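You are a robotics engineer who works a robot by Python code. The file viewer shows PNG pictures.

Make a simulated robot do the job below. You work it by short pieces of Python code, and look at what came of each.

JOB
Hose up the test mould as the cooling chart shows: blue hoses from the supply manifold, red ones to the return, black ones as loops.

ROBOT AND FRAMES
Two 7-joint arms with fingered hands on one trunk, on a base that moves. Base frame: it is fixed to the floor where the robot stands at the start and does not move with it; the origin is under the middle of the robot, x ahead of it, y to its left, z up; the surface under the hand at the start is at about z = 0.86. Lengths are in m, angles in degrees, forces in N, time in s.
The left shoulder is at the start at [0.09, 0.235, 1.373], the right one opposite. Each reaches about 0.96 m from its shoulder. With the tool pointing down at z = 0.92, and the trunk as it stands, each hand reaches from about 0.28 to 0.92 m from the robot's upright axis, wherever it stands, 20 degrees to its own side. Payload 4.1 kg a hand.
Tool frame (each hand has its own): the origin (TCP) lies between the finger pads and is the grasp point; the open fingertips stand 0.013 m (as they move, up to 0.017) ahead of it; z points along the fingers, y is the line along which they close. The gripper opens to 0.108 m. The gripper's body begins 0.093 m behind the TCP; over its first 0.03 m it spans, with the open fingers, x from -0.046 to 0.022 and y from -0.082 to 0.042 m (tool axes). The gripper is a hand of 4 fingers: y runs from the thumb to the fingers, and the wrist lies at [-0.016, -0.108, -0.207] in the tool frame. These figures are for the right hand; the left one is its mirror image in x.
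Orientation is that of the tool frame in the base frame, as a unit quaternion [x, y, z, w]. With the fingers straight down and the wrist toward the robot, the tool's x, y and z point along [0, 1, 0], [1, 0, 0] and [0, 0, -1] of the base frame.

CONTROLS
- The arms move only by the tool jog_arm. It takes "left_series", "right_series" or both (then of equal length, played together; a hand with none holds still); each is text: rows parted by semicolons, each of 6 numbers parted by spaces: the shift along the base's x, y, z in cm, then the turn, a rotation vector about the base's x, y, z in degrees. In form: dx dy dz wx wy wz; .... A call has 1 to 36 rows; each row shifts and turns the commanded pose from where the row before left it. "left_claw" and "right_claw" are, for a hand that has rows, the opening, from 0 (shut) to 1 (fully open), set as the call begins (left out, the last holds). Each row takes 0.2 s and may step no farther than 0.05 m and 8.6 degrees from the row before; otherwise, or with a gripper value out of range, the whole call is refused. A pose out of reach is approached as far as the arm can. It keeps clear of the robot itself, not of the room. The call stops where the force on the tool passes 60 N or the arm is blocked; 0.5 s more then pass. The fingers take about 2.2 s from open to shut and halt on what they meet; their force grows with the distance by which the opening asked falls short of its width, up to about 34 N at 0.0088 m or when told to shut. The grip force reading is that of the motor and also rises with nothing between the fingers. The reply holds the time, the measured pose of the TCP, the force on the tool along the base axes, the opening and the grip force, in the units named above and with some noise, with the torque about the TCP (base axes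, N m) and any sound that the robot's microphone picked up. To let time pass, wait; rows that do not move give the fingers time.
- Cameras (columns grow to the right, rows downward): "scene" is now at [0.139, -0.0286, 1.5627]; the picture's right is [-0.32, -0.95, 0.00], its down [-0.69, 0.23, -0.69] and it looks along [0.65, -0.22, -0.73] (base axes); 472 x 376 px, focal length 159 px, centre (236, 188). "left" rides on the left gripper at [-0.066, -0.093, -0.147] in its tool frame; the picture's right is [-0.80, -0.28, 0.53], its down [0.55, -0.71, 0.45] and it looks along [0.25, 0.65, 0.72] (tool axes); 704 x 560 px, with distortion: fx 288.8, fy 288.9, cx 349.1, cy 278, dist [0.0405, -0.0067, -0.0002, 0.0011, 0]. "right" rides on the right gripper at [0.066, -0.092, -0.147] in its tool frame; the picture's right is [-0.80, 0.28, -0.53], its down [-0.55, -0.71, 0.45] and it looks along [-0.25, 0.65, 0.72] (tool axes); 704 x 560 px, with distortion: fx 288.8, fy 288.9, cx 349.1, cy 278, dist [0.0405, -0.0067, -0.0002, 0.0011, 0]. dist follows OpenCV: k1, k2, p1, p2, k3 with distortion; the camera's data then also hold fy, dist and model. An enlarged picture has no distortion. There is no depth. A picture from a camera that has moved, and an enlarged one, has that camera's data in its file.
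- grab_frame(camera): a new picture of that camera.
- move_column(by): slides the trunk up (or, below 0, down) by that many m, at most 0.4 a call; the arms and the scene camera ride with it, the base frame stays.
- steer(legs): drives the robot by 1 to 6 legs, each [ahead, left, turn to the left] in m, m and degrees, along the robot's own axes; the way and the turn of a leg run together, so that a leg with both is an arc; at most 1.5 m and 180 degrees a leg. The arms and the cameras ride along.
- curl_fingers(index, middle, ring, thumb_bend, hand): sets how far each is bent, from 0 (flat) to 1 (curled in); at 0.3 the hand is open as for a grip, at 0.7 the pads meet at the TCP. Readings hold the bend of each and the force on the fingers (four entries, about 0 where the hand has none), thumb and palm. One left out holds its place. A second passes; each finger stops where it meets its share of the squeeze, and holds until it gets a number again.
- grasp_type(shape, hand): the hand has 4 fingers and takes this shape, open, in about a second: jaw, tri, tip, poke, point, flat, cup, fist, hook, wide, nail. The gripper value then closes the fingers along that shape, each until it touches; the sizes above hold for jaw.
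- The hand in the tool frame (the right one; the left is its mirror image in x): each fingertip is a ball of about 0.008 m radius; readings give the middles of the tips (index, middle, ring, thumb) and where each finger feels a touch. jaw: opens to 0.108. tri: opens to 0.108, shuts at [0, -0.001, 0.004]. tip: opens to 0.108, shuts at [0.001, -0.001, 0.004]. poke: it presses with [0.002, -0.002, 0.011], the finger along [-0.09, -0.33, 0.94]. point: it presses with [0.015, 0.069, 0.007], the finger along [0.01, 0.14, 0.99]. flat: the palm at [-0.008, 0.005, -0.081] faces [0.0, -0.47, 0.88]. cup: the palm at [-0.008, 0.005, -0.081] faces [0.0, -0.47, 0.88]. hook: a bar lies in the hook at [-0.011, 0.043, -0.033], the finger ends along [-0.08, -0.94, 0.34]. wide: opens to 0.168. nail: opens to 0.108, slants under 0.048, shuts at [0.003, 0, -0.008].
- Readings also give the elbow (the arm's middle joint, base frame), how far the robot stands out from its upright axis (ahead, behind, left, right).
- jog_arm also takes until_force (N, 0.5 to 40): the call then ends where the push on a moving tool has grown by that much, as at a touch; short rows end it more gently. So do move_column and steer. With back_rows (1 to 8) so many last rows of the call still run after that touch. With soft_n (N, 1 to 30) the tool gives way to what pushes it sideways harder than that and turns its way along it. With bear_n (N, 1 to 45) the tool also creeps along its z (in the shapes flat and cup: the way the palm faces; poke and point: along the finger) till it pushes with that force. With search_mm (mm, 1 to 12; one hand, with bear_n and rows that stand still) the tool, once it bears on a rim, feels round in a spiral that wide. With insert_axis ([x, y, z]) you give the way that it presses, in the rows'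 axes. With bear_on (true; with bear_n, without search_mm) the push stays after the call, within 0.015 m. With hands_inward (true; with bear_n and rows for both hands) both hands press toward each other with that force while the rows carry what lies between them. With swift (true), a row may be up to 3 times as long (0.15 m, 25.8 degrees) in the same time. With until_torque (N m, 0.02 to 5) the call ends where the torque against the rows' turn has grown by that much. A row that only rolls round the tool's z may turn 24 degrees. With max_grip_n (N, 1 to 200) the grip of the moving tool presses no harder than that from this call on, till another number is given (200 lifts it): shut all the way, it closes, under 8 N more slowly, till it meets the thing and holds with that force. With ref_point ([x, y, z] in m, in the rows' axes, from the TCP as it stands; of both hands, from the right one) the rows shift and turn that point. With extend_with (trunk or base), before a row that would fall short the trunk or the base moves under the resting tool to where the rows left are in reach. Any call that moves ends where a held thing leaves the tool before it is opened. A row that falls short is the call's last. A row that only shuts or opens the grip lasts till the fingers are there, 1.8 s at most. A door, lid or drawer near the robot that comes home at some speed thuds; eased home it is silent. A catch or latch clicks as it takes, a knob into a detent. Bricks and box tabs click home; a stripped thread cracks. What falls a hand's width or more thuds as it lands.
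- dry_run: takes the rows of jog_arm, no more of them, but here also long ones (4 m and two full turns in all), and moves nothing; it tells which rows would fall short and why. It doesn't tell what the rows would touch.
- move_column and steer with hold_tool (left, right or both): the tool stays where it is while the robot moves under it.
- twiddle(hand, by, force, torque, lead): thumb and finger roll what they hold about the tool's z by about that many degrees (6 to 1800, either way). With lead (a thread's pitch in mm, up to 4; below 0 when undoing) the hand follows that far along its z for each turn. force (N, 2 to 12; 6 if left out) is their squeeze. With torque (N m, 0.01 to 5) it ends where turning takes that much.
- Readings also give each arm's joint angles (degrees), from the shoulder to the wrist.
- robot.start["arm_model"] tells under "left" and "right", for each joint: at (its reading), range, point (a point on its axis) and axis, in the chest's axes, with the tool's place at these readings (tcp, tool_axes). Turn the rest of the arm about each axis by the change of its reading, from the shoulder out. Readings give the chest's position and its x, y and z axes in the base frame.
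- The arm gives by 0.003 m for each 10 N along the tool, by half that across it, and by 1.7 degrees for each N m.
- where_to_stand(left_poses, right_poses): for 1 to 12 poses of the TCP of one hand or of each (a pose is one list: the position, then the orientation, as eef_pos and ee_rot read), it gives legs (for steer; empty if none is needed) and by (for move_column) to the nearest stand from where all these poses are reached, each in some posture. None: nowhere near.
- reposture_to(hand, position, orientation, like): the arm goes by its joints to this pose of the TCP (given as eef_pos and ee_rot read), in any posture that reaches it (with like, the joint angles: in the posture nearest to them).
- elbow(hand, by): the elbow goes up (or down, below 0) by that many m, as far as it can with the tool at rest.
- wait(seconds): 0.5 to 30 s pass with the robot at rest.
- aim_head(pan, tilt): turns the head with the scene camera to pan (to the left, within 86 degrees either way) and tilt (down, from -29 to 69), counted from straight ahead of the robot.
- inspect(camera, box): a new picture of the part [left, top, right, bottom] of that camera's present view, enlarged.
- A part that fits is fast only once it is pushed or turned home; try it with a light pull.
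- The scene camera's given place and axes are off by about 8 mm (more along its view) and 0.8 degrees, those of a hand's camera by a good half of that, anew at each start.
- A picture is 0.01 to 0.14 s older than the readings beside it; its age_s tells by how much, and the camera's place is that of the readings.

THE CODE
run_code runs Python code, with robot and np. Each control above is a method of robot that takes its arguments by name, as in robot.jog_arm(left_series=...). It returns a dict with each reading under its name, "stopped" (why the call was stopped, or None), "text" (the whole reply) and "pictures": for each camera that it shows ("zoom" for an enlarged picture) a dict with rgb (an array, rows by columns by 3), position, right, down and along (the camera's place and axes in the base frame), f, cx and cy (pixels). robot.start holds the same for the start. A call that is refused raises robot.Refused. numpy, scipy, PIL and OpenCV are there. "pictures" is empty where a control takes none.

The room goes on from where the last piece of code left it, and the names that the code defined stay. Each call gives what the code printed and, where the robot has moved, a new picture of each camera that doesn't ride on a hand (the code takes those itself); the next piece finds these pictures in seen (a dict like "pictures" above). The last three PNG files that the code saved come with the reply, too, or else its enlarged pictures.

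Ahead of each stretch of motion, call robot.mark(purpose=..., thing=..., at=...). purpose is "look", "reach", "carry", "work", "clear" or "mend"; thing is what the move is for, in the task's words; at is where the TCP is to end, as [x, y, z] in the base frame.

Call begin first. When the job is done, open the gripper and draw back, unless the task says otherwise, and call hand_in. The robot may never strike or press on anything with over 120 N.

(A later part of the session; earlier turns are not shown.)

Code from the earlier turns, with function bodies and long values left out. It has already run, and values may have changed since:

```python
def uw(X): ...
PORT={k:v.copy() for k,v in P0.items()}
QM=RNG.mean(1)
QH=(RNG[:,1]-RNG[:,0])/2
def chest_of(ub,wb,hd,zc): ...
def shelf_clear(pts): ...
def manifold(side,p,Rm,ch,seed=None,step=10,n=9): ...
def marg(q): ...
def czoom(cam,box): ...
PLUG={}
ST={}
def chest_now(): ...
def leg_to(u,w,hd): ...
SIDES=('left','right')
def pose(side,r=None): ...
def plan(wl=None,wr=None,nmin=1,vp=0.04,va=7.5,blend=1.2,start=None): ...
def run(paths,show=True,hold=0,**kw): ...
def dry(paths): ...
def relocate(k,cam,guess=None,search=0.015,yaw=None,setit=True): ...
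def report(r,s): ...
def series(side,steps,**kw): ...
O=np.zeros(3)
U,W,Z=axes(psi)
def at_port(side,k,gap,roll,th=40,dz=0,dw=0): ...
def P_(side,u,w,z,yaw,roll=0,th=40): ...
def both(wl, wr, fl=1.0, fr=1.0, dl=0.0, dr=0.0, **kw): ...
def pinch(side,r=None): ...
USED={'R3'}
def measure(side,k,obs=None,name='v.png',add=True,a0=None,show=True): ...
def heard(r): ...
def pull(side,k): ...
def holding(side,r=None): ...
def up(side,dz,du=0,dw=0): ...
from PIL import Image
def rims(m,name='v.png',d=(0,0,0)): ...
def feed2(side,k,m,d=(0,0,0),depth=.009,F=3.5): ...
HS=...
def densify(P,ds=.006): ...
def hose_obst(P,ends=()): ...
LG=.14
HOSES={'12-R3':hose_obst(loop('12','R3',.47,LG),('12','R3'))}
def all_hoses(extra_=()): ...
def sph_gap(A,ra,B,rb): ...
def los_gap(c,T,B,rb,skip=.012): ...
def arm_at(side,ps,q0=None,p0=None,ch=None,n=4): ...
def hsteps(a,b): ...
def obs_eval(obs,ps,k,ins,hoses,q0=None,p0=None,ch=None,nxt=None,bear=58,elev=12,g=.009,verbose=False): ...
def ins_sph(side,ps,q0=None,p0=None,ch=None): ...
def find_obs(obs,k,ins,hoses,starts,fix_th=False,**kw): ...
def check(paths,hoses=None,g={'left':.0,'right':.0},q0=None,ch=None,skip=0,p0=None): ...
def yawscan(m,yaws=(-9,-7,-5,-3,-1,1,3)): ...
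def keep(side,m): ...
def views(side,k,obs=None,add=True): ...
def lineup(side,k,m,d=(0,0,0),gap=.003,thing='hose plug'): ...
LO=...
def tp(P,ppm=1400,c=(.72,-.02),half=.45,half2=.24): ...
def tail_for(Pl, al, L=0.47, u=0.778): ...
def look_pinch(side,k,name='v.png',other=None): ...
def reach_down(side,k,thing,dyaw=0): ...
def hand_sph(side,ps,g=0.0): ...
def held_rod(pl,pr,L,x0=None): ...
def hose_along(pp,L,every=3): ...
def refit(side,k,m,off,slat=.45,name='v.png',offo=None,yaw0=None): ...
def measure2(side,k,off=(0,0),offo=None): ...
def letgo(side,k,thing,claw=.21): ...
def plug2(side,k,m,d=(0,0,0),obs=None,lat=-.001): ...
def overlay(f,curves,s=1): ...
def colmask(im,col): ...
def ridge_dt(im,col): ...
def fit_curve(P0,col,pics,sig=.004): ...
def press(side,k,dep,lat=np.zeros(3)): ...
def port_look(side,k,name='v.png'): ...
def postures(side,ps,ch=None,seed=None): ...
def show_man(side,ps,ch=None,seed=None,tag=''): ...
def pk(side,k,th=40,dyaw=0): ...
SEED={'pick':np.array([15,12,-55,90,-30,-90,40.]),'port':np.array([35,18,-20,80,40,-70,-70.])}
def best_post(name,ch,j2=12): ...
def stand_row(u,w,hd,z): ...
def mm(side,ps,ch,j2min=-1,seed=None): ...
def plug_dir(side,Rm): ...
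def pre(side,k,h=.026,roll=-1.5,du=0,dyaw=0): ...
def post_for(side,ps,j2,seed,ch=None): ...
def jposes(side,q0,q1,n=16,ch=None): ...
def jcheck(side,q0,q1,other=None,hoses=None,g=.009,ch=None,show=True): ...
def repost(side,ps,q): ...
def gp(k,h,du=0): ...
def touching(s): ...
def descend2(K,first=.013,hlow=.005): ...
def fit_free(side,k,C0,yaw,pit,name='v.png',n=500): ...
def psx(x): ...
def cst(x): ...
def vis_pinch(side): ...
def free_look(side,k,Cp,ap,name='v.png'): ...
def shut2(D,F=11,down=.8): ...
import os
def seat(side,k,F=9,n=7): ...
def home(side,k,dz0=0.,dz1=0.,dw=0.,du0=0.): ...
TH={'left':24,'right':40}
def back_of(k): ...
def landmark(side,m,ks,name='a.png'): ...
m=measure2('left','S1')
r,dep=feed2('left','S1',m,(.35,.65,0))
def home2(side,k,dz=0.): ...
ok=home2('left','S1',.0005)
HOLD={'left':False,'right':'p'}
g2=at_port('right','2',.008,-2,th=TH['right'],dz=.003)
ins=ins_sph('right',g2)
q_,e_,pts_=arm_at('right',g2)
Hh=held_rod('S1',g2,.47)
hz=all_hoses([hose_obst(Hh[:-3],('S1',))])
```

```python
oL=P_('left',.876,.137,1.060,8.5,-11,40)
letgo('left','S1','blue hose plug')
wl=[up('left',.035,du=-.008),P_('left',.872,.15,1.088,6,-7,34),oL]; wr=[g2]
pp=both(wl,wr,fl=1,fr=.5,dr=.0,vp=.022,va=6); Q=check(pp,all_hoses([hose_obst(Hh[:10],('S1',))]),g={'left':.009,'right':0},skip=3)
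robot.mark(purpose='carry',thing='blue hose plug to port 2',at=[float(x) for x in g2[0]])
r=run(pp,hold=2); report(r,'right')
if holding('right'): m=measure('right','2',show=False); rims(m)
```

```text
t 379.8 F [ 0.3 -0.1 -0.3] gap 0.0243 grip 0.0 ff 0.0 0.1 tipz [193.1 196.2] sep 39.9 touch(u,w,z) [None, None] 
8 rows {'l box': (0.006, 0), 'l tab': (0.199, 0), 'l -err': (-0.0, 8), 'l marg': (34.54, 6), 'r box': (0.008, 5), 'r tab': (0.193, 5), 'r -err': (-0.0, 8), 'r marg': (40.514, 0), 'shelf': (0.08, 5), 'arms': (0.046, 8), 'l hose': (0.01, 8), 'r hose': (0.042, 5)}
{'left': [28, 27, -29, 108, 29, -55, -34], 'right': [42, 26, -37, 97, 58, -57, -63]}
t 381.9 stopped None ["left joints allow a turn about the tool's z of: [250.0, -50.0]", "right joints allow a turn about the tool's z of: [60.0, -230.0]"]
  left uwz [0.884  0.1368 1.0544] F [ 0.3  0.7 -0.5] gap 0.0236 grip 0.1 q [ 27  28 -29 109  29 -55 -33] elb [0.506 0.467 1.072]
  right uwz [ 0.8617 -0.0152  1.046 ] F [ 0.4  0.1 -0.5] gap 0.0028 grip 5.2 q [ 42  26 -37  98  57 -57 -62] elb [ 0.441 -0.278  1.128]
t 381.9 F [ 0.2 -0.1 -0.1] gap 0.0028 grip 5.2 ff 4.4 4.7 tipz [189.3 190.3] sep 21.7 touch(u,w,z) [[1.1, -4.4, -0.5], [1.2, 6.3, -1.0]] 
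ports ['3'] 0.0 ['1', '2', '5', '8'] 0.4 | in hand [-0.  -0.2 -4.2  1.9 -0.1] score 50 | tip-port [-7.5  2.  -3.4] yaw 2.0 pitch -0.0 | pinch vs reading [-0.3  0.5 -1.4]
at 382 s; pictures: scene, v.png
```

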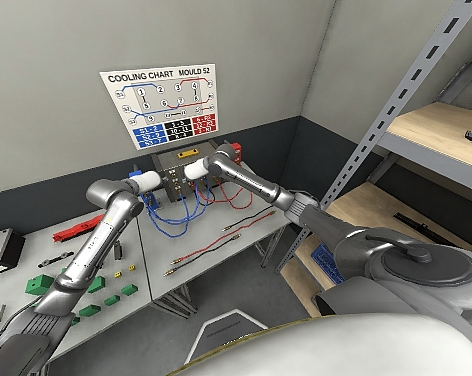

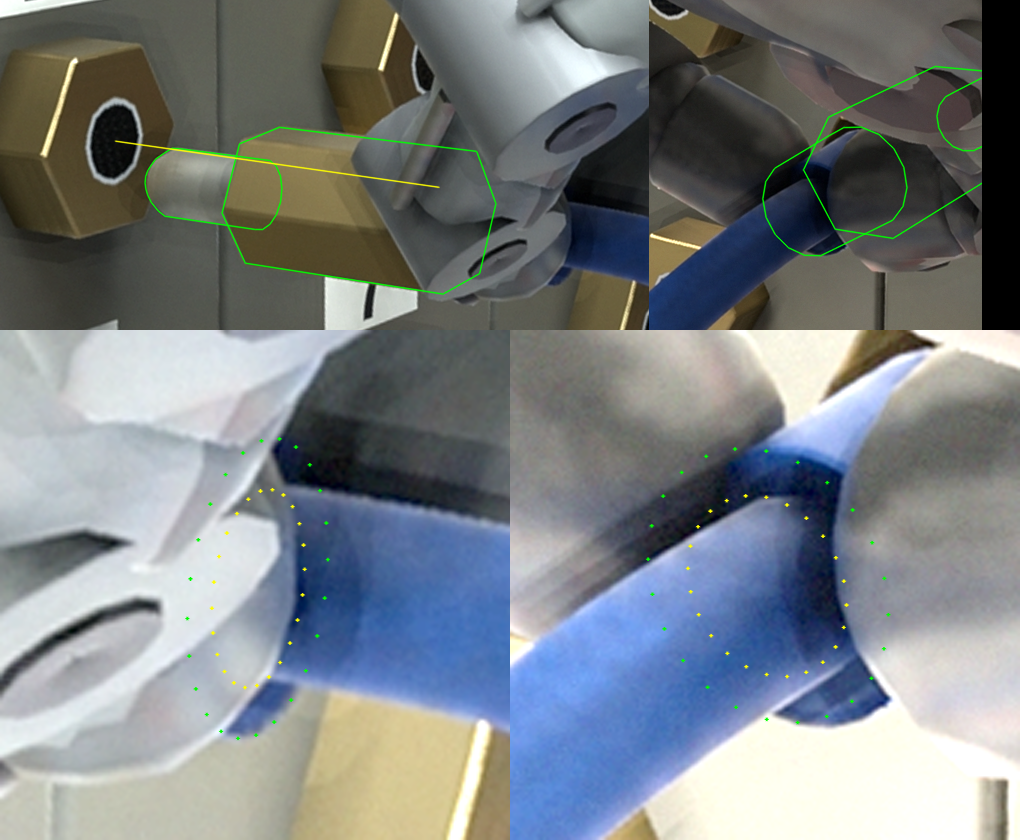

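```python
m2=refit('right','2',m,(35,0),offo=0,name='b.png'); os.remove('b.png')
keep('right',m2); r=lineup('right','2',m2,thing='blue hose plug'); m=measure2('right','2'); landmark('right',m,['6','7','S1'])
```

```text
fit in hand [ 0.6 -1.3 -4.5  2.3  0. ] score 51 | tip-port [-6.8  1.4 -3.6] yaw 2.5 pitch 0.1
t 382.7 F [-0.4 -0.1  0. ] gap 0.0028 grip 4.9 ff 4.4 4.9 tipz [191.4 192.4] sep 21.7 touch(u,w,z) [[1.2, -5.8, 0.1], [1.5, 7.0, -1.1]] 
ports ['3'] 0.1 ['1', '2', '5', '8'] 0.5 | pinch vs reading [ 0.1  0.6 -0.5]
slide (np.float64(0.0), np.float64(0.0))
fit in hand [ 0.5 -1.3 -4.5  2.2  0.2] score 48 | tip-port [-2.9 -0.3 -0.8] yaw -0.2 pitch -0.1
at 383 s; pictures: scene, v.png, a.png
```

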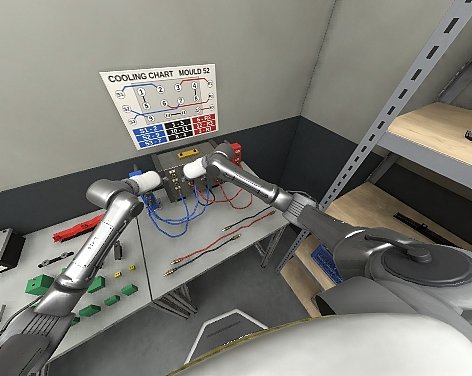

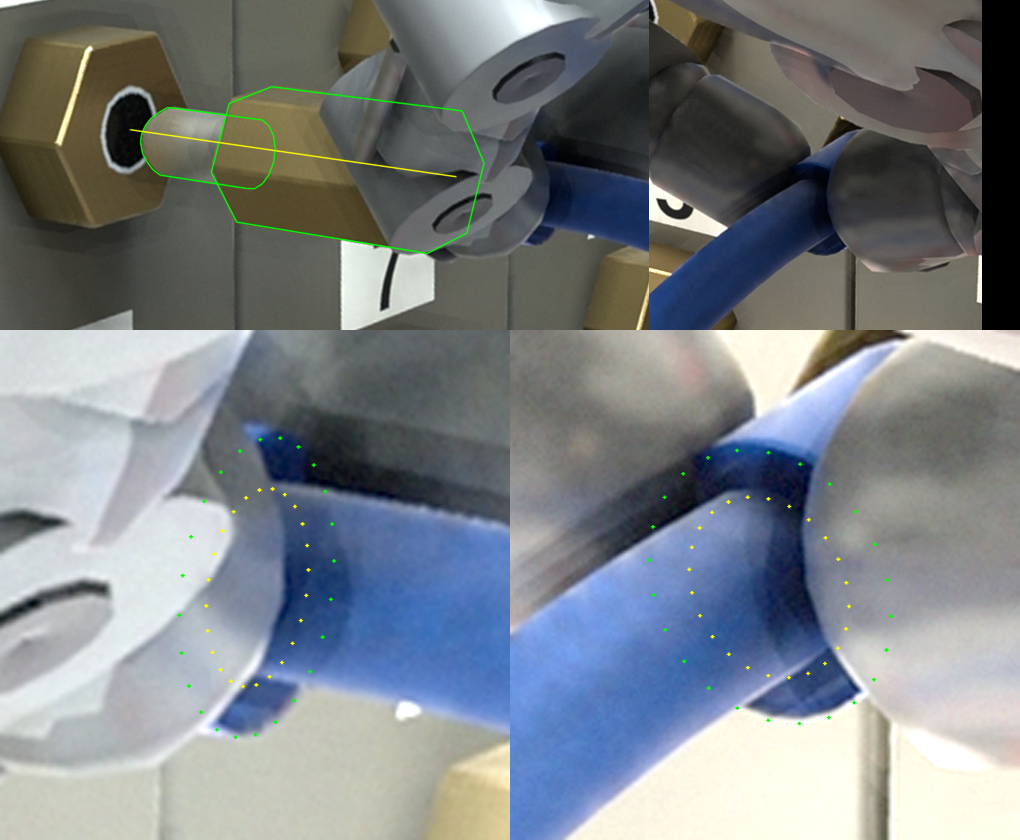

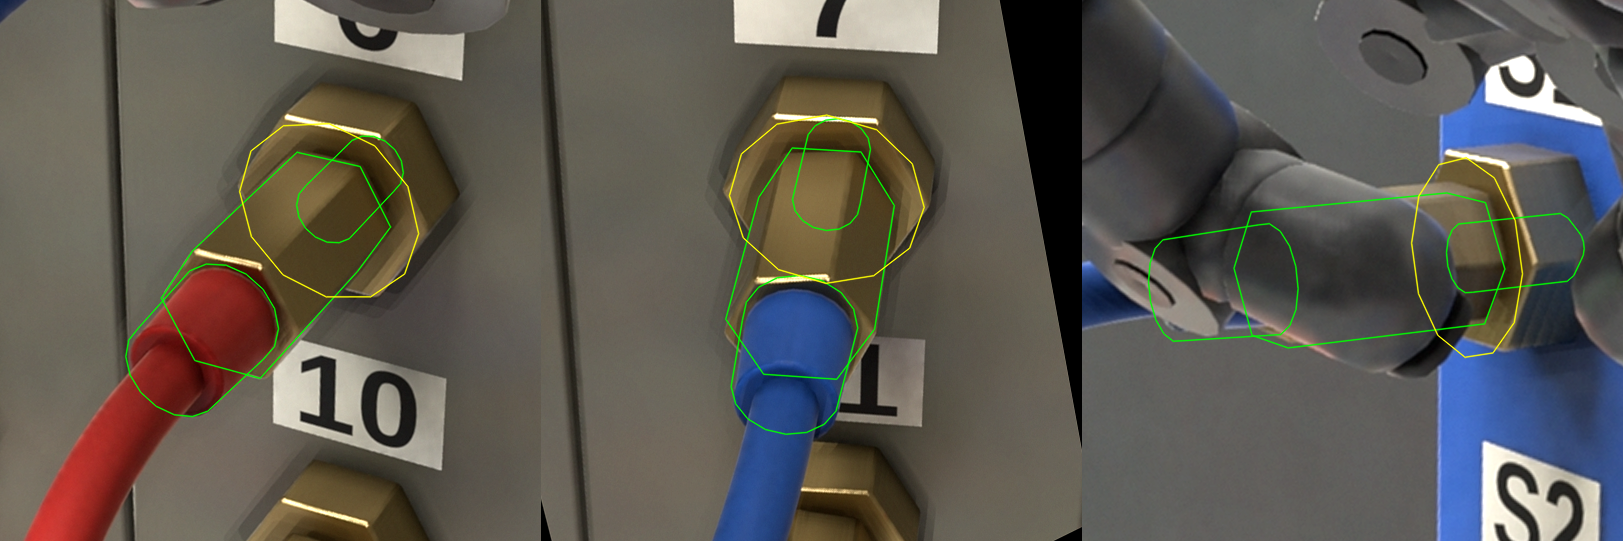

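```python
r,dep=feed2('right','2',m,(0,0,0))
if dep>.0042 and holding('right'): r=seat('right','2')
port_look('right','2')
```

```text
t 384.8 F [ 1.1 -0.6  0.2] gap 0.002 grip 8.6 ff 6.7 8.0 tipz [195.1 196.3] sep 21.8 touch(u,w,z) [[0.2, -5.3, -1.4], [3.6, 6.3, -3.3]] stopped in row 7 (right hand): the force on the tool changed by as much as was asked; the commanded pose now lies on the row's line, as far along as the tool got
depth mm 6.3 []
t 387.0 F [-1.6  0.2 -0.1] gap 0.0033 grip 11.6 ff 9.9 10.2 tipz [194.2 194.9] sep 20.9 touch(u,w,z) [[3.2, -4.7, -2.1], [5.2, 4.9, -4.1]] stopped in row 7 (right hand): the force on the tool changed by as much as was asked; the commanded pose now lies on the row's line, as far along as the tool got
[] pinch-port [-38.9   0.4   6.6]
at 387 s; pictures: scene, v.png
```

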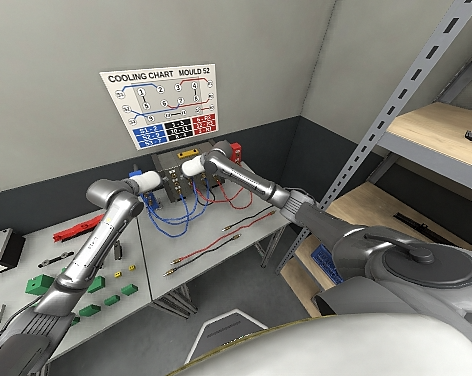

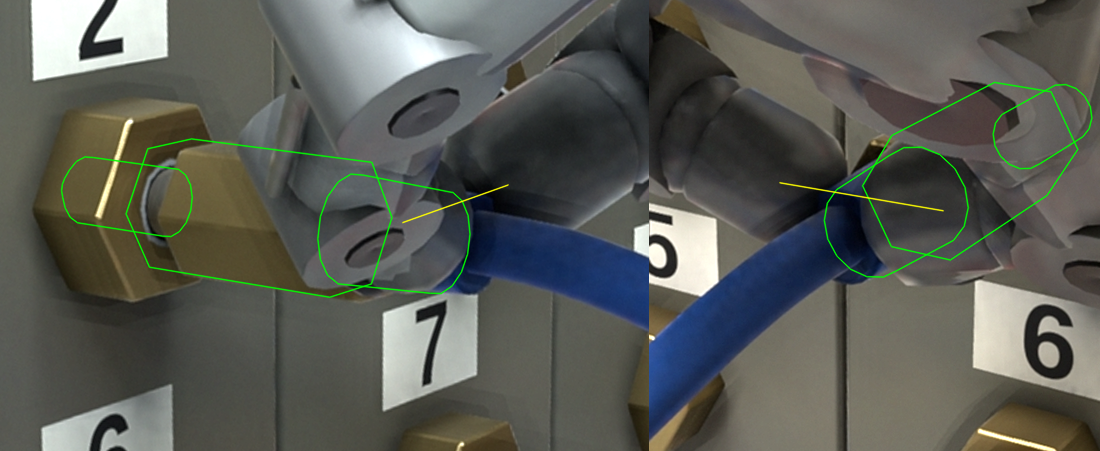

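```python
print(TH,HOLD,USED,list(HOSES),list(LO),LG)
print({k:(np.round(uw(v[0]),3).tolist(),round(float(v[1]),1)) for k,v in PLUG.items()})
```

```text
{'left': 24, 'right': 40} {'left': False, 'right': 'p'} {'R3', 'R2', '9', 'S3', '11', '12', '6', '10', 'S1', '7', 'S2'} ['12-R3', '10-11', 'S3-7', 'S2-9', '6-R2'] ['S3-7', 'S2-9', 'S1-2', '6-R2', '3-R1', '1-5', '8-4', '12-R3', '10-11'] 0.14
{'H1L': ([0.867, -0.009, 0.867], 22.4), 'H1R': ([0.855, -0.284, 0.867], -87.0), 'H2L': ([0.833, 0.133, 0.867], 87.2), 'H2R': ([0.809, 0.012, 0.867], -89.0), 'H3L': ([0.778, 0.119, 0.867], 90.2), 'H3R': ([0.773, 0.017, 0.867], -87.7), 'H4L': ([0.647, 0.136, 0.867], 104.9), 'H4R': ([0.688, -0.364, 0.867], -93.2), 'H5L': ([0.686, 0.23, 0.867], 92.2), 'H5R': ([0.866, -0.098, 0.867], -46.0), 'H6L': ([0.64, -0.084, 0.867], 90.3), 'H6R': ([0.639, -0.389, 0.867], -90.3), 'H7L': ([0.61, 0.171, 0.867], 89.3), 'H7R': ([0.603, -0.334, 0.867], -90.8), 'H8L': ([0.579, 0.206, 0.867], 90.0), 'H8R': ([0.579, -0.099, 0.867], -89.9), 'H9L': ([0.548, 0.16, 0.867], 90.4), 'H9R': ([0.875, -0.288, 0.867], -24.0)}
at 387 s; pictures: none, as the robot has not moved
```

```python
robot.mark(purpose='work',thing='blue hose plug home in port 2',at=[float(x) for x in pose('right')[0]+U*.005-Z*.004])
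r=series('right',[-U*.0015,-Z*.002,-Z*.002,O],right_claw=.14); report(r,'right')
print('pinch-port',np.round(uw(pinch('right')-PORT['2'])*1000,1))
port_look('right','2')
```

```text
t 388.0 F [-0.8  0.2  0.8] gap 0.0158 grip 0.0 ff 0.0 0.0 tipz [191.4 192.6] sep 33.4 touch(u,w,z) [None, None] 
pinch-port [-40.9  -0.8   2.7]
at 388 s; pictures: scene, v.png
```

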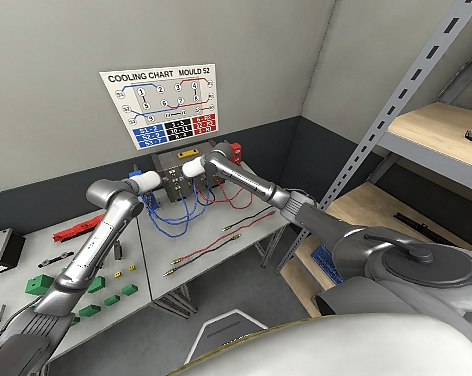

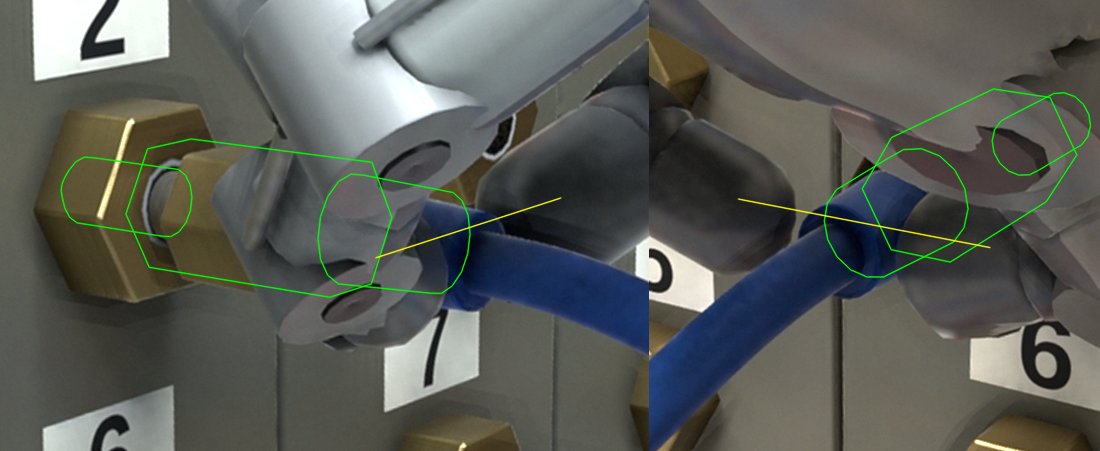

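```python
ok=home('right','2',dz0=-.0017,dz1=.0015); print(ok)
```

```text
t 389.2 F [-0.1 -0.2  0.2] gap 0.0074 grip 11.0 ff 7.6 8.4 tipz [187.1 188.5] sep 21.0 touch(u,w,z) [[1.2, -5.7, 1.0], [1.2, 5.2, -1.0]] 
t 391.3 F [-21.   -2.3  -2.9] gap 0.0095 grip 25.2 ff 23.8 28.2 tipz [190.6 190.7] sep 21.3 touch(u,w,z) [[1.8, -5.6, -0.0], [3.6, 5.5, -1.8]] 
['heard: snap'] pinch-port [-31.    1.    1.2]
t 393.0 F [ 6.  -0.9 -0.3] gap 0.0042 grip 25.1 ff 19.2 19.5 tipz [189.5 190.7] sep 21.1 touch(u,w,z) [[0.3, -4.2, 0.8], [2.9, 6.6, -1.1]] 
[] moved back 3.9 pinch-port [-34.9   1.2   1.3]
True
at 393 s; pictures: scene, v.png
```

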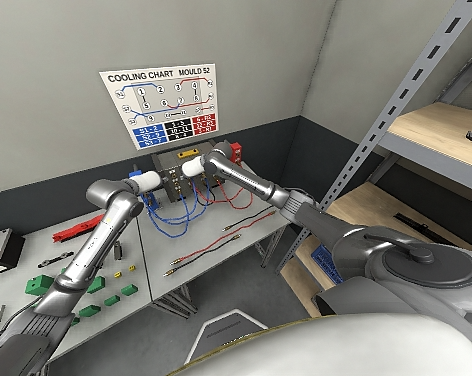

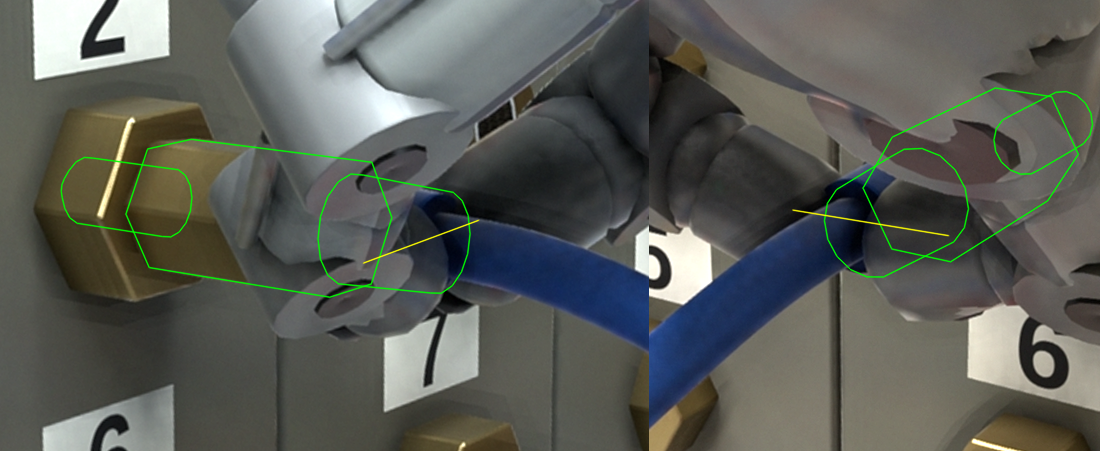

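```python
letgo('right','2','blue hose',claw=.19)
HOSES['S1-2']=hose_obst(LO['S1-2'],('S1','2'))
z=czoom('scene',[130,130,290,257]); Image.fromarray(z['rgb']).save('v.png'); print(z['rgb'].shape)
for k in ('H6L','H6R','H7L','H7R','H8L','H8R'): relocate(k,'scene')
```

```text
t 394.1 F [ 0.8 -0.1 -0. ] gap 0.0217 grip 0.0 ff 0.0 0.0 tipz [191.6 192.6] sep 37.5 touch(u,w,z) [None, None] 
(376, 472, 3)
H6L scene [ 0.64   -0.0838  0.8674] 89.8472888031109 0.986
H6R scene None None 0
H7L scene [0.6077 0.1707 0.8674] 85.74515054765709 0.995
H7R scene [ 0.6038 -0.3339  0.8674] -90.69986905816131 0.994
H8L scene [0.5791 0.2062 0.8674] 90.58807230468739 0.991
H8R scene [ 0.5792 -0.0986  0.8674] -90.50187581566264 0.987
at 394 s; pictures: scene, v.png
```

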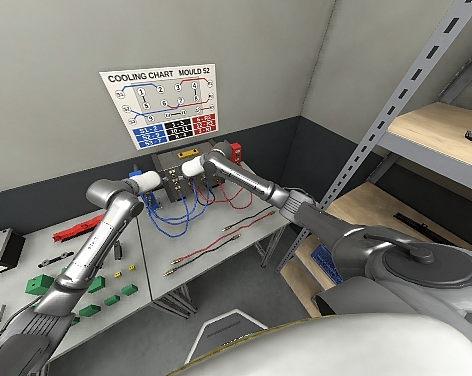

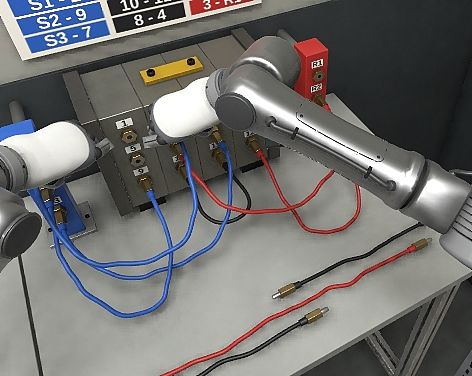

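```python
print(SEED)
print({s:[j['range'] for j in robot.start['arm_model'][s]['joints']] if 'joints' in robot.start['arm_model'][s] else list(robot.start['arm_model'][s]) for s in SIDES})
print(uw(chest_now()[0]),HS.round(3))
for st in [(.165,.141,-11,1.36),(.165,.10,-11,1.36),(.165,.07,-11,1.36),(.165,.10,-18,1.36),(.165,.12,-25,1.36),(.165,.10,-18,1.42),(.165,.141,-11,1.44)]:
    ch=chest_of(*st); print(st)
    for th in (10,20,26):
      for dy in (0,-10):
        M=manifold('left',*pk('left','H6L',th,dy),ch,seed=np.array([20,10,-55,90,-30,-90,40.]),n=12); M=[(q,p) for q,p in M]
        b=max(M,key=lambda t:marg(t[0])) if M else None
        print('   th',th,'dy',dy,None if b is None else (np.round(b[0]).astype(int).tolist(),round(marg(b[0]))),end='')
      print()
```

```text
{'pick': array([ 15.,  12., -55.,  90., -30., -90.,  40.]), 'port': array([ 35.,  18., -20.,  80.,  40., -70., -70.])}
{'left': ['at', 'range', 'point', 'axis', 'slides', 'tcp', 'tool_axes'], 'right': ['at', 'range', 'point', 'axis', 'slides', 'tcp', 'tool_axes']}
[0.1643 0.1396 1.3635] [[-0.003  0.011 -0.008  0.009  1.   ]
 [-0.004  0.027 -0.011  0.009  1.   ]
 [-0.007  0.043 -0.027  0.011  0.8  ]
 [-0.009  0.038 -0.052  0.012  0.4  ]
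 [-0.011  0.028 -0.078  0.016  0.   ]
 [ 0.009  0.03  -0.038  0.013  0.   ]
 [ 0.028  0.026 -0.043  0.013  0.   ]
 [ 0.012  0.027 -0.072  0.017  0.   ]
 [ 0.033  0.025 -0.076  0.017  0.   ]
 [ 0.02   0.002 -0.055  0.018  0.   ]
 [-0.003 -0.011 -0.009  0.009 -1.   ]
 [-0.002 -0.03  -0.016  0.011 -1.   ]
 [ 0.    -0.036 -0.04   0.017 -0.6  ]
 [ 0.004 -0.034 -0.07   0.026  0.   ]
 [ 0.012 -0.005 -0.105  0.04   0.   ]
 [ 0.014 -0.045 -0.135  0.04   0.   ]
 [ 0.015 -0.075 -0.17   0.045  0.   ]
 [-0.066 -0.096 -0.155  0.024  0.   ]
 [ 0.016 -0.108 -0.207  0.06   0.   ]]
(0.165, 0.141, -11, 1.36)
   th 10 dy 0 ([62, -2, -99, 79, 30, -94, 115], 21)   th 10 dy -10 ([64, 1, -102, 83, 27, -89, 110], 24)
   th 20 dy 0 ([65, -8, -102, 71, 37, -98, 110], 15)   th 20 dy -10 ([63, -5, -102, 76, 30, -95, 103], 18)
   th 26 dy 0 ([67, -12, -104, 65, 42, -99, 106], 11)   th 26 dy -10 ([62, -9, -101, 70, 30, -98, 97], 14)
(0.165, 0.1, -11, 1.36)
   th 10 dy 0 ([72, 3, -110, 90, 39, -90, 128], 25)   th 10 dy -10 ([71, 5, -111, 93, 33, -86, 121], 28)
   th 20 dy 0 ([73, -3, -110, 83, 46, -95, 120], 20)   th 20 dy -10 ([71, 0, -110, 87, 38, -92, 114], 23)
   th 26 dy 0 ([74, -6, -112, 78, 51, -96, 116], 17)   th 26 dy -10 ([74, -4, -113, 83, 44, -94, 111], 19)
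(0.165, 0.07, -11, 1.36)
   th 10 dy 0 ([79, 4, -119, 96, 44, -84, 137], 27)   th 10 dy -10 ([73, 9, -114, 98, 32, -85, 124], 30)
   th 20 dy 0 ([76, 1, -114, 90, 48, -93, 125], 22)   th 20 dy -10 ([79, 2, -119, 94, 44, -87, 123], 25)
   th 26 dy 0 ([76, -3, -114, 85, 52, -96, 121], 19)   th 26 dy -10 ([77, -1, -117, 90, 46, -92, 117], 22)
(0.165, 0.1, -18, 1.36)
   th 10 dy 0 ([78, 8, -118, 97, 46, -86, 139], 29)   th 10 dy -10 ([73, 12, -114, 99, 34, -87, 128], 28)
   th 20 dy 0 ([75, 4, -113, 90, 51, -94, 128], 21)   th 20 dy -10 ([79, 5, -118, 94, 47, -88, 126], 27)
   th 26 dy 0 ([74, 1, -112, 85, 53, -98, 122], 17)   th 26 dy -10 ([77, 3, -117, 90, 49, -93, 120], 22)
(0.165, 0.12, -25, 1.36)
   th 10 dy 0 ([71, 15, -111, 98, 42, -93, 137], 22)   th 10 dy -10 ([75, 16, -117, 101, 38, -86, 135], 29)
   th 20 dy 0 ([68, 11, -106, 91, 45, -100, 126], 15)   th 20 dy -10 ([71, 12, -112, 95, 42, -95, 124], 20)
   th 26 dy 0 ([23, -13, -47, 69, -35, -105, 64], 10)   th 26 dy -10 ([70, 9, -109, 91, 44, -100, 118], 15)
(0.165, 0.1, -18, 1.42)
   th 10 dy 0 ([69, 5, -118, 87, 40, -84, 136], 28)   th 10 dy -10 ([64, 9, -114, 89, 28, -83, 125], 32)
   th 20 dy 0 ([69, 0, -117, 79, 47, -89, 126], 23)   th 20 dy -10 ([66, 4, -115, 83, 36, -89, 119], 26)
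   th 26 dy 0 ([66, -2, -114, 73, 47, -94, 118], 21)   th 26 dy -10 ([67, 0, -116, 78, 41, -91, 115], 23)
(0.165, 0.141, -11, 1.44)
   th 10 dy 0 ([55, -7, -103, 63, 24, -84, 113], 16)   th 10 dy -10 ([51, -4, -101, 67, 16, -81, 104], 19)
   th 20 dy 0 ([56, -15, -105, 52, 31, -88, 105], 8)   th 20 dy -10 ([56, -11, -107, 59, 26, -85, 101], 12)
   th 26 dy 0 ([58, -20, -111, 43, 39, -87, 102], 3)   th 26 dy -10 ([54, -15, -106, 51, 26, -87, 95], 8)
at 394 s; pictures: none, as the robot has not moved
```

```python
T2={'6L':('left',pk('left','H6L',24,-5)),'6R':('right',pk('right','H6R',40)),'p8':('left',at_port('left','8',0,0,24)),'p4':('right',at_port('right','4',0,0,40)),
 '7L':('left',pk('left','H7L',28)),'7R':('right',pk('right','H7R',40)),'p3':('left',at_port('left','3',0,0,28)),'R1':('right',at_port('right','R1',0,0,40)),
 '8L':('left',pk('left','H8L',26)),'8R':('right',pk('right','H8R',35)),'p5':('left',at_port('left','5',0,0,26)),'p1':('right',at_port('right','1',0,0,35)),
 'o8':('right',P_('right',.87,-.245,1.05,-8,-10,40))}
def best_q(side,ps,ch,name):
    seed=np.array([20,10,-55,90,-30,-90,40.]) if name[0].isdigit() else np.array([40,17,-10,85,50,-80,-80.])
    M=manifold(side,*ps,ch,seed=seed,n=12)
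    if not M: return None
    sc=lambda q,p:min(marg(q),(q[1]+3)*2,shelf_clear(p)*500 if side=='right' else 99)
    q,p=max(M,key=lambda t:sc(*t)); return q,p,sc(q,p)
for st in [(.165,.141,-11,1.36),(.165,.09,-11,1.36),(.165,.10,-16,1.36),(.165,.11,-20,1.36),(.165,.09,-18,1.36),(.18,.11,-20,1.36),(.165,.13,-22,1.36),(.165,.10,-18,1.32),(.165,.10,-18,1.40)]:
    ch=chest_of(*st); o=[]
    for n,(s,ps) in T2.items():
        b=best_q(s,ps,ch,n); o.append('%s %s'%(n,'X' if b is None else '%d'%b[2]))
    print(st,' | '.join(o))
print([l for l in ST['text'].split('\n') if l.startswith('stands')])
```

```text
(0.165, 0.141, -11, 1.36) 6L -11 | 6R 46 | p8 30 | p4 39 | 7L 14 | 7R 39 | p3 49 | R1 27 | 8L 15 | 8R 27 | p5 49 | p1 47 | o8 36
(0.165, 0.09, -11, 1.36) 6L 4 | 6R 40 | p8 43 | p4 34 | 7L 17 | 7R 38 | p3 52 | R1 25 | 8L 19 | 8R 21 | p5 46 | p1 41 | o8 35
(0.165, 0.1, -16, 1.36) 6L 11 | 6R 40 | p8 49 | p4 33 | 7L 17 | 7R 39 | p3 49 | R1 25 | 8L 18 | 8R 22 | p5 42 | p1 43 | o8 34
(0.165, 0.11, -20, 1.36) 6L 16 | 6R 40 | p8 53 | p4 32 | 7L 16 | 7R 40 | p3 47 | R1 28 | 8L 17 | 8R 23 | p5 40 | p1 43 | o8 33
(0.165, 0.09, -18, 1.36) 6L 15 | 6R 40 | p8 53 | p4 32 | 7L 19 | 7R 39 | p3 47 | R1 27 | 8L 20 | 8R 21 | p5 40 | p1 43 | o8 29
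(0.18, 0.11, -20, 1.36) 6L 13 | 6R 40 | p8 54 | p4 32 | 7L 16 | 7R 41 | p3 45 | R1 26 | 8L 17 | 8R 23 | p5 37 | p1 43 | o8 33
(0.165, 0.13, -22, 1.36) 6L 14 | 6R 40 | p8 53 | p4 34 | 7L 15 | 7R 44 | p3 48 | R1 29 | 8L 15 | 8R 24 | p5 40 | p1 42 | o8 33
(0.165, 0.1, -18, 1.32) 6L 1 | 6R 40 | p8 54 | p4 33 | 7L 13 | 7R 36 | p3 46 | R1 23 | 8L 14 | 8R 18 | p5 37 | p1 43 | o8 32
(0.165, 0.1, -18, 1.4) 6L 11 | 6R 38 | p8 49 | p4 32 | 7L 22 | 7R 39 | p3 51 | R1 29 | 8L 24 | 8R 26 | p5 45 | p1 42 | o8 33
['stands out: [0.756, 0.289, 0.466, 0.423]']
at 394 s; pictures: none, as the robot has not moved
```

```python
NEW=(.165,.10,-20,1.3635); chN=chest_of(*NEW); ch0=chest_now()
def before(ps,chn=None,ch=None):
    chn=chn or chN; ch=ch or ch0; Rr=ch[1]@chn[1].T; return (ch[0]+Rr@(ps[0]-chn[0]),Rr@ps[1])
def after(ps,chn=None,ch=None):
    chn=chn or chN; ch=ch or ch0; Rr=chn[1]@ch[1].T; return (chn[0]+Rr@(ps[0]-ch[0]),Rr@ps[1])
TH['left']=24; TH['right']=30
Lh=pre('left','H6L',h=.10,dyaw=-15); Rw=P_('right',.70,-.375,.99,-45,0,30)
Lb,Rb=before(Lh),before(Rw); print(uw(Lb[0]),uw(Rb[0]),uw(pose('left')[0]),uw(pose('right')[0]))
wl=[up('left',.03,du=-.05),Lb]; wr=[up('right',.04,du=-.008),P_('right',.80,-.13,1.10,-10,0,38),Rb]
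pp=both(wl,wr,vp=.035,va=7)
Q=check(pp,g={'left':.009,'right':.009},skip=3)
p0={'left':Lh,'right':Rw}
pp2=plan([pre('left','H6L',h=.022,dyaw=-4)],None,start=p0); Q2=check(pp2,g={'left':.009,'right':.009},q0=Q,ch=chN,p0=p0)
Lw=P_('left',.675,-.118,.905,35,0,24); p1={'left':pre('left','H6L',h=.009,dyaw=-4),'right':Rw}
pp3=plan([Lw],[pre('right','H6R',h=.022)],start=p1); Q3=check(pp3,g={'left':.0,'right':.009},q0=Q2,ch=chN)
```

```text
[0.6647 0.0172 0.9505] [ 0.7704 -0.2475  0.9798] [0.8843 0.1361 1.0549] [ 0.8837 -0.0147  1.0459]
15 rows {'l box': (0.022, 0), 'l tab': (0.102, 15), 'l -err': (-0.0, 15), 'l marg': (2.92, 15), 'r box': (0.021, 0), 'r tab': (0.129, 15), 'r -err': (-0.0, 15), 'r marg': (32.075, 9), 'shelf': (0.001, 11), 'arms': (0.032, 1), 'l hose': (-0.008, 11), 'r hose': (0.018, 15)}
{'left': [13, -20, -40, 86, -50, -95, 33], 'right': [22, 38, -25, 107, 41, -61, -37]}
2 rows {'l box': (0.207, 0), 'l tab': (0.027, 2), 'l -err': (-0.0, 2), 'l marg': (1.772, 2), 'l hose': (0.033, 1), 'arms': (0.107, 2)}
{'left': [14, -21, -37, 71, -52, -92, 50]}
9 rows {'l box': (0.115, 9), 'l tab': (0.014, 0), 'l -err': (-0.0, 9), 'l marg': (2.069, 0), 'l hose': (0.019, 9), 'r box': (0.176, 0), 'r tab': (0.025, 9), 'r -err': (-0.0, 9), 'r marg': (35.917, 9), 'r hose': (0.06, 6), 'shelf': (-0.05, 0), 'arms': (0.076, 6)}
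{'left': [13, -6, -43, 93, -23, -74, 6], 'right': [8, 13, -21, 98, -15, -63, -1]}
at 394 s; pictures: none, as the robot has not moved
```

```python
def man(side,ps,ch,seed,tag=''):
    M=manifold(side,*ps,ch,seed=np.array(seed,float),n=16); print(tag)
    for q,pts in M[::2]:
        if q[1]>-12: print('    ',np.round(q).astype(int),np.round(pts[3],2),'marg %.0f'%marg(q),'shelf %.3f'%shelf_clear(pts) if side=='right' else '')
man('left',pre('left','H6L',h=.009,dyaw=-4),chN,[60,5,-100,90,30,-90,110],'L pick')
man('left',Lh,chN,[60,5,-100,90,30,-90,110],'L hover')
man('left',at_port('left','8',0,0,24),chN,[40,17,-50,85,50,-80,-20],'L p8')
man('right',pre('right','H6R',h=.009),chN,[-10,18,-18,110,-30,-59,6],'R pick')
man('right',Rw,chN,[20,18,-18,110,30,-59,-30],'R wait')
print(QM-QH,QM+QH)
```

```text
L pick
     [  97   -8 -137   91   74  -68  138] [0.58 0.   1.35] marg 10 
     [  89   -2 -128   91   65  -80  134] [0.61 0.04 1.32] marg 19 
     [  80    3 -119   90   56  -90  128] [0.63 0.08 1.27] marg 25 
     [  71    6 -110   89   46  -98  121] [0.63 0.12 1.22] marg 17 
     [  62    7 -101   88   35 -105  113] [0.62 0.14 1.18] marg 10 
     [  53    6  -92   85   24 -109  103] [0.59 0.16 1.13] marg 6 
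     [  45    5  -84   83   11 -111   94] [0.56 0.17 1.09] marg 4 
     [  38    1  -75   80   -1 -110   84] [0.52 0.18 1.06] marg 5 
     [  31   -3  -67   77  -14 -108   75] [0.48 0.17 1.04] marg 7 
     [  25   -8  -58   74  -26 -104   66] [0.44 0.16 1.03] marg 11 
L hover
     [ 113   -5 -137  107   69  -62  139] [ 0.57 -0.    1.46] marg 10 
     [ 105    2 -129  107   64  -74  134] [0.61 0.04 1.42] marg 18 
     [  95    8 -121  107   58  -85  128] [0.65 0.08 1.38] marg 26 
     [  85   12 -112  106   50  -96  121] [0.66 0.12 1.32] marg 19 
     [  75   14 -103  105   42 -104  113] [0.66 0.15 1.26] marg 11 
     [  65   14  -95  104   32 -111  103] [0.65 0.17 1.21] marg 4 
L p8
     [  90   28 -127   75    6   -7   80] [0.7  0.21 1.39] marg 20 
     [  89   29 -123   77   18  -10   65] [0.7  0.21 1.38] marg 24 
     [  86   30 -118   80   29  -14   50] [0.7  0.23 1.36] marg 29 
     [  82   32 -110   81   37  -19   36] [0.7  0.24 1.34] marg 37 
     [ 77  32 -99  82  43 -26  22] [0.7  0.25 1.31] marg 48 
     [ 70  32 -87  83  45 -33  10] [0.69 0.27 1.27] marg 55 
     [ 62  30 -75  83  45 -41   0] [0.68 0.27 1.23] marg 53 
     [ 55  25 -62  82  43 -49 -10] [0.66 0.26 1.19] marg 48 
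     [ 49  19 -49  81  39 -56 -20] [0.63 0.25 1.15] marg 42 
     [ 45  12 -37  80  33 -63 -30] [0.6  0.22 1.11] marg 35 
     [ 42   3 -25  78  26 -68 -40] [0.56 0.18 1.09] marg 26 
     [ 40  -5 -13  76  18 -72 -50] [0.53 0.14 1.09] marg 18 
R pick
     [  71   48 -128  101    1  -60  100] [ 0.39 -0.45  1.31] marg 19 shelf -0.085
     [  61   51 -115  101    0  -62   89] [ 0.35 -0.47  1.27] marg 32 shelf -0.085
     [  52   52 -101  101   -1  -63   78] [ 0.32 -0.47  1.23] marg 43 shelf -0.085
     [ 42  52 -87 100  -2 -64  67] [ 0.28 -0.47  1.19] marg 44 shelf -0.085
     [ 33  49 -74 100  -4 -64  56] [ 0.25 -0.45  1.15] marg 44 shelf -0.085
     [ 25  44 -61  99  -6 -64  45] [ 0.23 -0.42  1.11] marg 45 shelf -0.068
     [ 18  37 -49  98  -8 -64  33] [ 0.21 -0.38  1.07] marg 46 shelf -0.029
     [ 12  28 -37  97 -11 -63  20] [ 0.2  -0.33  1.03] marg 47 shelf 0.021
     [  9  18 -27  97 -14 -62   8] [ 0.19 -0.28  1.01] marg 41 shelf 0.079
     [  7   8 -16  96 -17 -60  -5] [ 0.2  -0.21  0.99] marg 31 shelf 0.113
     [  7  -2  -6  95 -19 -58 -19] [ 0.22 -0.15  0.99] marg 21 shelf 0.114
R wait
     [ 63  66 -99 102  11 -18  37] [ 0.29 -0.51  1.33] marg 42 shelf -0.085
     [ 57  66 -90 104  20 -22  24] [ 0.28 -0.51  1.31] marg 40 shelf -0.085
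     [ 51  65 -80 106  28 -27  11] [ 0.27 -0.51  1.28] marg 38 shelf -0.085
     [ 43  62 -68 107  35 -32   0] [ 0.25 -0.5   1.25] marg 37 shelf -0.085
     [ 36  58 -56 107  39 -39 -11] [ 0.24 -0.49  1.21] marg 37 shelf -0.085
     [ 29  52 -44 107  41 -46 -21] [ 0.23 -0.47  1.17] marg 37 shelf -0.085
     [ 24  44 -32 107  42 -55 -31] [ 0.23 -0.43  1.12] marg 37 shelf -0.079
     [ 21  34 -21 106  40 -64 -40] [ 0.24 -0.39  1.08] marg 38 shelf -0.033
     [ 20  24 -11 106  36 -72 -50] [ 0.25 -0.33  1.04] marg 38 shelf 0.008
     [ 20  13  -1 105  31 -79 -61] [ 0.28 -0.28  1.03] marg 36 shelf 0.024
     [ 22   3   9 104  25 -86 -71] [ 0.31 -0.22  1.02] marg 26 shelf 0.034
     [ 27  -6  20 103  18 -90 -81] [ 0.35 -0.17  1.03] marg 17 shelf 0.042
[ -66.  -23. -147.    2. -164. -115. -172.] [170. 147. 147. 144. 164. 115. 172.]
at 394 s; pictures: none, as the robot has not moved
```

```python
Rw=P_('right',.63,-.425,.985,-84,0,20); Rb=before(Rw); print(uw(Rb[0]))
Lb=P_('left',.76,.17,1.08,35,-5,30)
wl=[up('left',.02,du=-.04),Lb]; wr=[up('right',.04,du=-.008),P_('right',.81,-.11,1.11,-25,0,34),Rb]
pp=both(wl,wr,vp=.035,va=7)
Q=check(pp,g={'left':.009,'right':.009},skip=3)
# base step
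for f in np.linspace(0,1,5):
    c=chest_of(.1643+f*(NEW[0]-.1643),.1396+f*(NEW[1]-.1396),-11+f*(NEW[2]+11),1.3635)
    P={s:[after(x,c)] for s,x in (('left',Lb),('right',Rb))}; check(P,g={'left':.009,'right':.009},q0=Q,ch=c)
Lp=pre('left','H6L',h=.028,dyaw=-4); qL=post_for('left',Lp,4,[80,3,-119,90,56,-90,128],chN)
oth=ins_sph('right',Rw,Q['right'],Rw,chN); jcheck('left',Q['left'],qL,other=oth,ch=chN)
Lw=P_('left',.675,-.118,.905,35,0,24); p1={'left':pre('left','H6L',h=.009,dyaw=-4),'right':Rw}
pp3=both([Lw],[pre('right','H6R',h=.022)],start=p1); Q3=check(pp3,g={'left':.0,'right':.009},q0={'left':qL,'right':Q['right']},ch=chN)
```

```text
[ 0.706  -0.3089  0.9742]
14 rows {'l box': (0.022, 0), 'l tab': (0.2, 0), 'l -err': (-0.0, 14), 'l marg': (16.555, 14), 'r box': (0.021, 0), 'r tab': (0.126, 14), 'r -err': (-0.0, 14), 'r marg': (28.678, 9), 'shelf': (0.032, 9), 'arms': (0.03, 1), 'l hose': (0.022, 3), 'r hose': (0.03, 13)}
{'left': [21, 18, -31, 127, 3, -89, -9], 'right': [14, 32, -17, 112, 18, -76, -3]}
0 rows {'l box': (0.048, 0), 'l tab': (0.229, 0), 'l -err': (-0.0, 0), 'l marg': (16.555, 0), 'l hose': (0.056, 0), 'r box': (0.15, 0), 'r tab': (0.129, 0), 'r -err': (-0.0, 0), 'r marg': (32.274, 0), 'r hose': (0.032, 0), 'shelf': (0.038, 0), 'arms': (0.338, 0)}
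{'left': [21, 18, -31, 127, 3, -89, -9], 'right': [14, 32, -17, 112, 18, -76, -3]}
0 rows {'l box': (0.044, 0), 'l tab': (0.229, 0), 'l -err': (-0.0, 0), 'l marg': (16.555, 0), 'l hose': (0.064, 0), 'r box': (0.167, 0), 'r tab': (0.129, 0), 'r -err': (-0.0, 0), 'r marg': (32.274, 0), 'r hose': (0.059, 0), 'shelf': (0.024, 0), 'arms': (0.338, 0)}
{'left': [21, 18, -31, 127, 3, -89, -9], 'right': [14, 32, -17, 112, 18, -76, -3]}
0 rows {'l box': (0.042, 0), 'l tab': (0.229, 0), 'l -err': (-0.0, 0), 'l marg': (16.555, 0), 'l hose': (0.077, 0), 'r box': (0.186, 0), 'r tab': (0.129, 0), 'r -err': (-0.0, 0), 'r marg': (32.274, 0), 'r hose': (0.091, 0), 'shelf': (0.011, 0), 'arms': (0.338, 0)}
{'left': [21, 18, -31, 127, 3, -89, -9], 'right': [14, 32, -17, 112, 18, -76, -3]}
0 rows {'l box': (0.041, 0), 'l tab': (0.229, 0), 'l -err': (-0.0, 0), 'l marg': (16.555, 0), 'l hose': (0.064, 0), 'r box': (0.209, 0), 'r tab': (0.129, 0), 'r -err': (-0.0, 0), 'r marg': (32.274, 0), 'r hose': (0.126, 0), 'shelf': (-0.001, 0), 'arms': (0.338, 0)}
{'left': [21, 18, -31, 127, 3, -89, -9], 'right': [14, 32, -17, 112, 18, -76, -3]}
0 rows {'l box': (0.041, 0), 'l tab': (0.229, 0), 'l -err': (-0.0, 0), 'l marg': (16.555, 0), 'l hose': (0.052, 0), 'r box': (0.237, 0), 'r tab': (0.129, 0), 'r -err': (-0.0, 0), 'r marg': (32.274, 0), 'r hose': (0.155, 0), 'shelf': (-0.013, 0), 'arms': (0.338, 0)}
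{'left': [21, 18, -31, 127, 3, -89, -9], 'right': [14, 32, -17, 112, 18, -76, -3]}
q [ 21  18 -31 127   3 -89  -9] -> [  82    4 -118   93   57  -91  129] box 0.013 hose 0.040 other 0.065 shelf 0.223 [15 16  9 13]
   pinch path [[0.759, 0.036, 1.083], [0.705, -0.064, 1.07], [0.641, -0.136, 1.052], [0.58, -0.177, 1.025], [0.535, -0.191, 0.989], [0.515, -0.185, 0.949], [0.526, -0.164, 0.913], [0.569, -0.135, 0.889], [0.64, -0.104, 0.888]]
9 rows {'l box': (0.199, 9), 'l tab': (0.014, 0), 'l -err': (-0.0, 9), 'l marg': (14.081, 9), 'l hose': (0.019, 9), 'r box': (0.213, 9), 'r tab': (0.025, 9), 'r -err': (-0.0, 9), 'r marg': (32.274, 0), 'r hose': (0.063, 9), 'shelf': (-0.013, 0), 'arms': (0.073, 5)}
{'left': [90, 14, -133, 103, 22, -62, 109], 'right': [9, 19, -27, 99, -13, -64, 8]}
at 394 s; pictures: none, as the robot has not moved
```

```python
NEW=(.165,.11,-20,1.3635); chN=chest_of(*NEW)
Rw=P_('right',.64,-.405,.965,-90,0,20); Rb=before(Rw); print(uw(Rb[0]))
Lb=P_('left',.78,.16,1.09,25,-5,32)
wl=[Lb]; wr=[up('right',.04,du=-.008),P_('right',.80,-.10,1.11,-28,0,34),P_('right',.715,-.23,1.03,-65,0,24),Rb]
pp=both(wl,wr,vp=.035,va=7,fl=.7)
Q=check(pp,g={'left':.009,'right':.009},skip=3)
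for f in (.5,1):
    c=chest_of(.1643+f*(NEW[0]-.1643),.1396+f*(NEW[1]-.1396),-11+f*(NEW[2]+11),1.3635)
    P={s:[after(x,c)] for s,x in (('left',Lb),('right',Rb))}; check(P,g={'left':.009,'right':.009},q0=Q,ch=c)
Lp=pre('left','H6L',h=.06,dyaw=-4); qL=post_for('left',Lp,6,[80,3,-119,90,56,-90,128],chN)
oth=ins_sph('right',Rw,Q['right'],Rw,chN); jcheck('left',Q['left'],qL,other=oth,ch=chN)
dry(pp); print(leg_to(*NEW[:3]))
```

```text
[ 0.7138 -0.2976  0.9542]
16 rows {'l box': (0.022, 0), 'l tab': (0.2, 0), 'l -err': (-0.0, 16), 'l marg': (17.796, 11), 'r box': (0.021, 0), 'r tab': (0.106, 16), 'r -err': (-0.0, 16), 'r marg': (24.837, 11), 'shelf': (0.044, 9), 'arms': (0.031, 1), 'l hose': (0.015, 3), 'r hose': (0.008, 16)}
{'left': [24, 22, -30, 126, 13, -84, -14], 'right': [15, 28, -19, 108, 10, -76, 3]}
0 rows {'l box': (0.059, 0), 'l tab': (0.239, 0), 'l -err': (-0.0, 0), 'l marg': (17.796, 0), 'l hose': (0.082, 0), 'r box': (0.174, 0), 'r tab': (0.109, 0), 'r -err': (-0.0, 0), 'r marg': (35.846, 0), 'r hose': (0.072, 0), 'shelf': (0.039, 0), 'arms': (0.318, 0)}
{'left': [24, 22, -30, 126, 13, -84, -14], 'right': [15, 28, -19, 108, 10, -76, 3]}
0 rows {'l box': (0.059, 0), 'l tab': (0.239, 0), 'l -err': (-0.0, 0), 'l marg': (17.796, 0), 'l hose': (0.056, 0), 'r box': (0.221, 0), 'r tab': (0.109, 0), 'r -err': (-0.0, 0), 'r marg': (35.846, 0), 'r hose': (0.128, 0), 'shelf': (0.019, 0), 'arms': (0.318, 0)}
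{'left': [24, 22, -30, 126, 13, -84, -14], 'right': [15, 28, -19, 108, 10, -76, 3]}
q [ 24  22 -30 126  13 -84 -14] -> [  82    6 -112   95   56  -96  126] box 0.046 hose 0.032 other 0.048 shelf 0.230 [15 16 16 14]
   pinch path [[0.777, 0.033, 1.093], [0.724, -0.053, 1.076], [0.664, -0.115, 1.057], [0.609, -0.152, 1.032], [0.567, -0.167, 1.002], [0.547, -0.165, 0.97], [0.552, -0.151, 0.941], [0.584, -0.129, 0.921], [0.64, -0.104, 0.92]]
['every row is in reach']
[0.01259118433016775, -0.028044746265511303, -9.083438644832412]
at 394 s; pictures: scene
```

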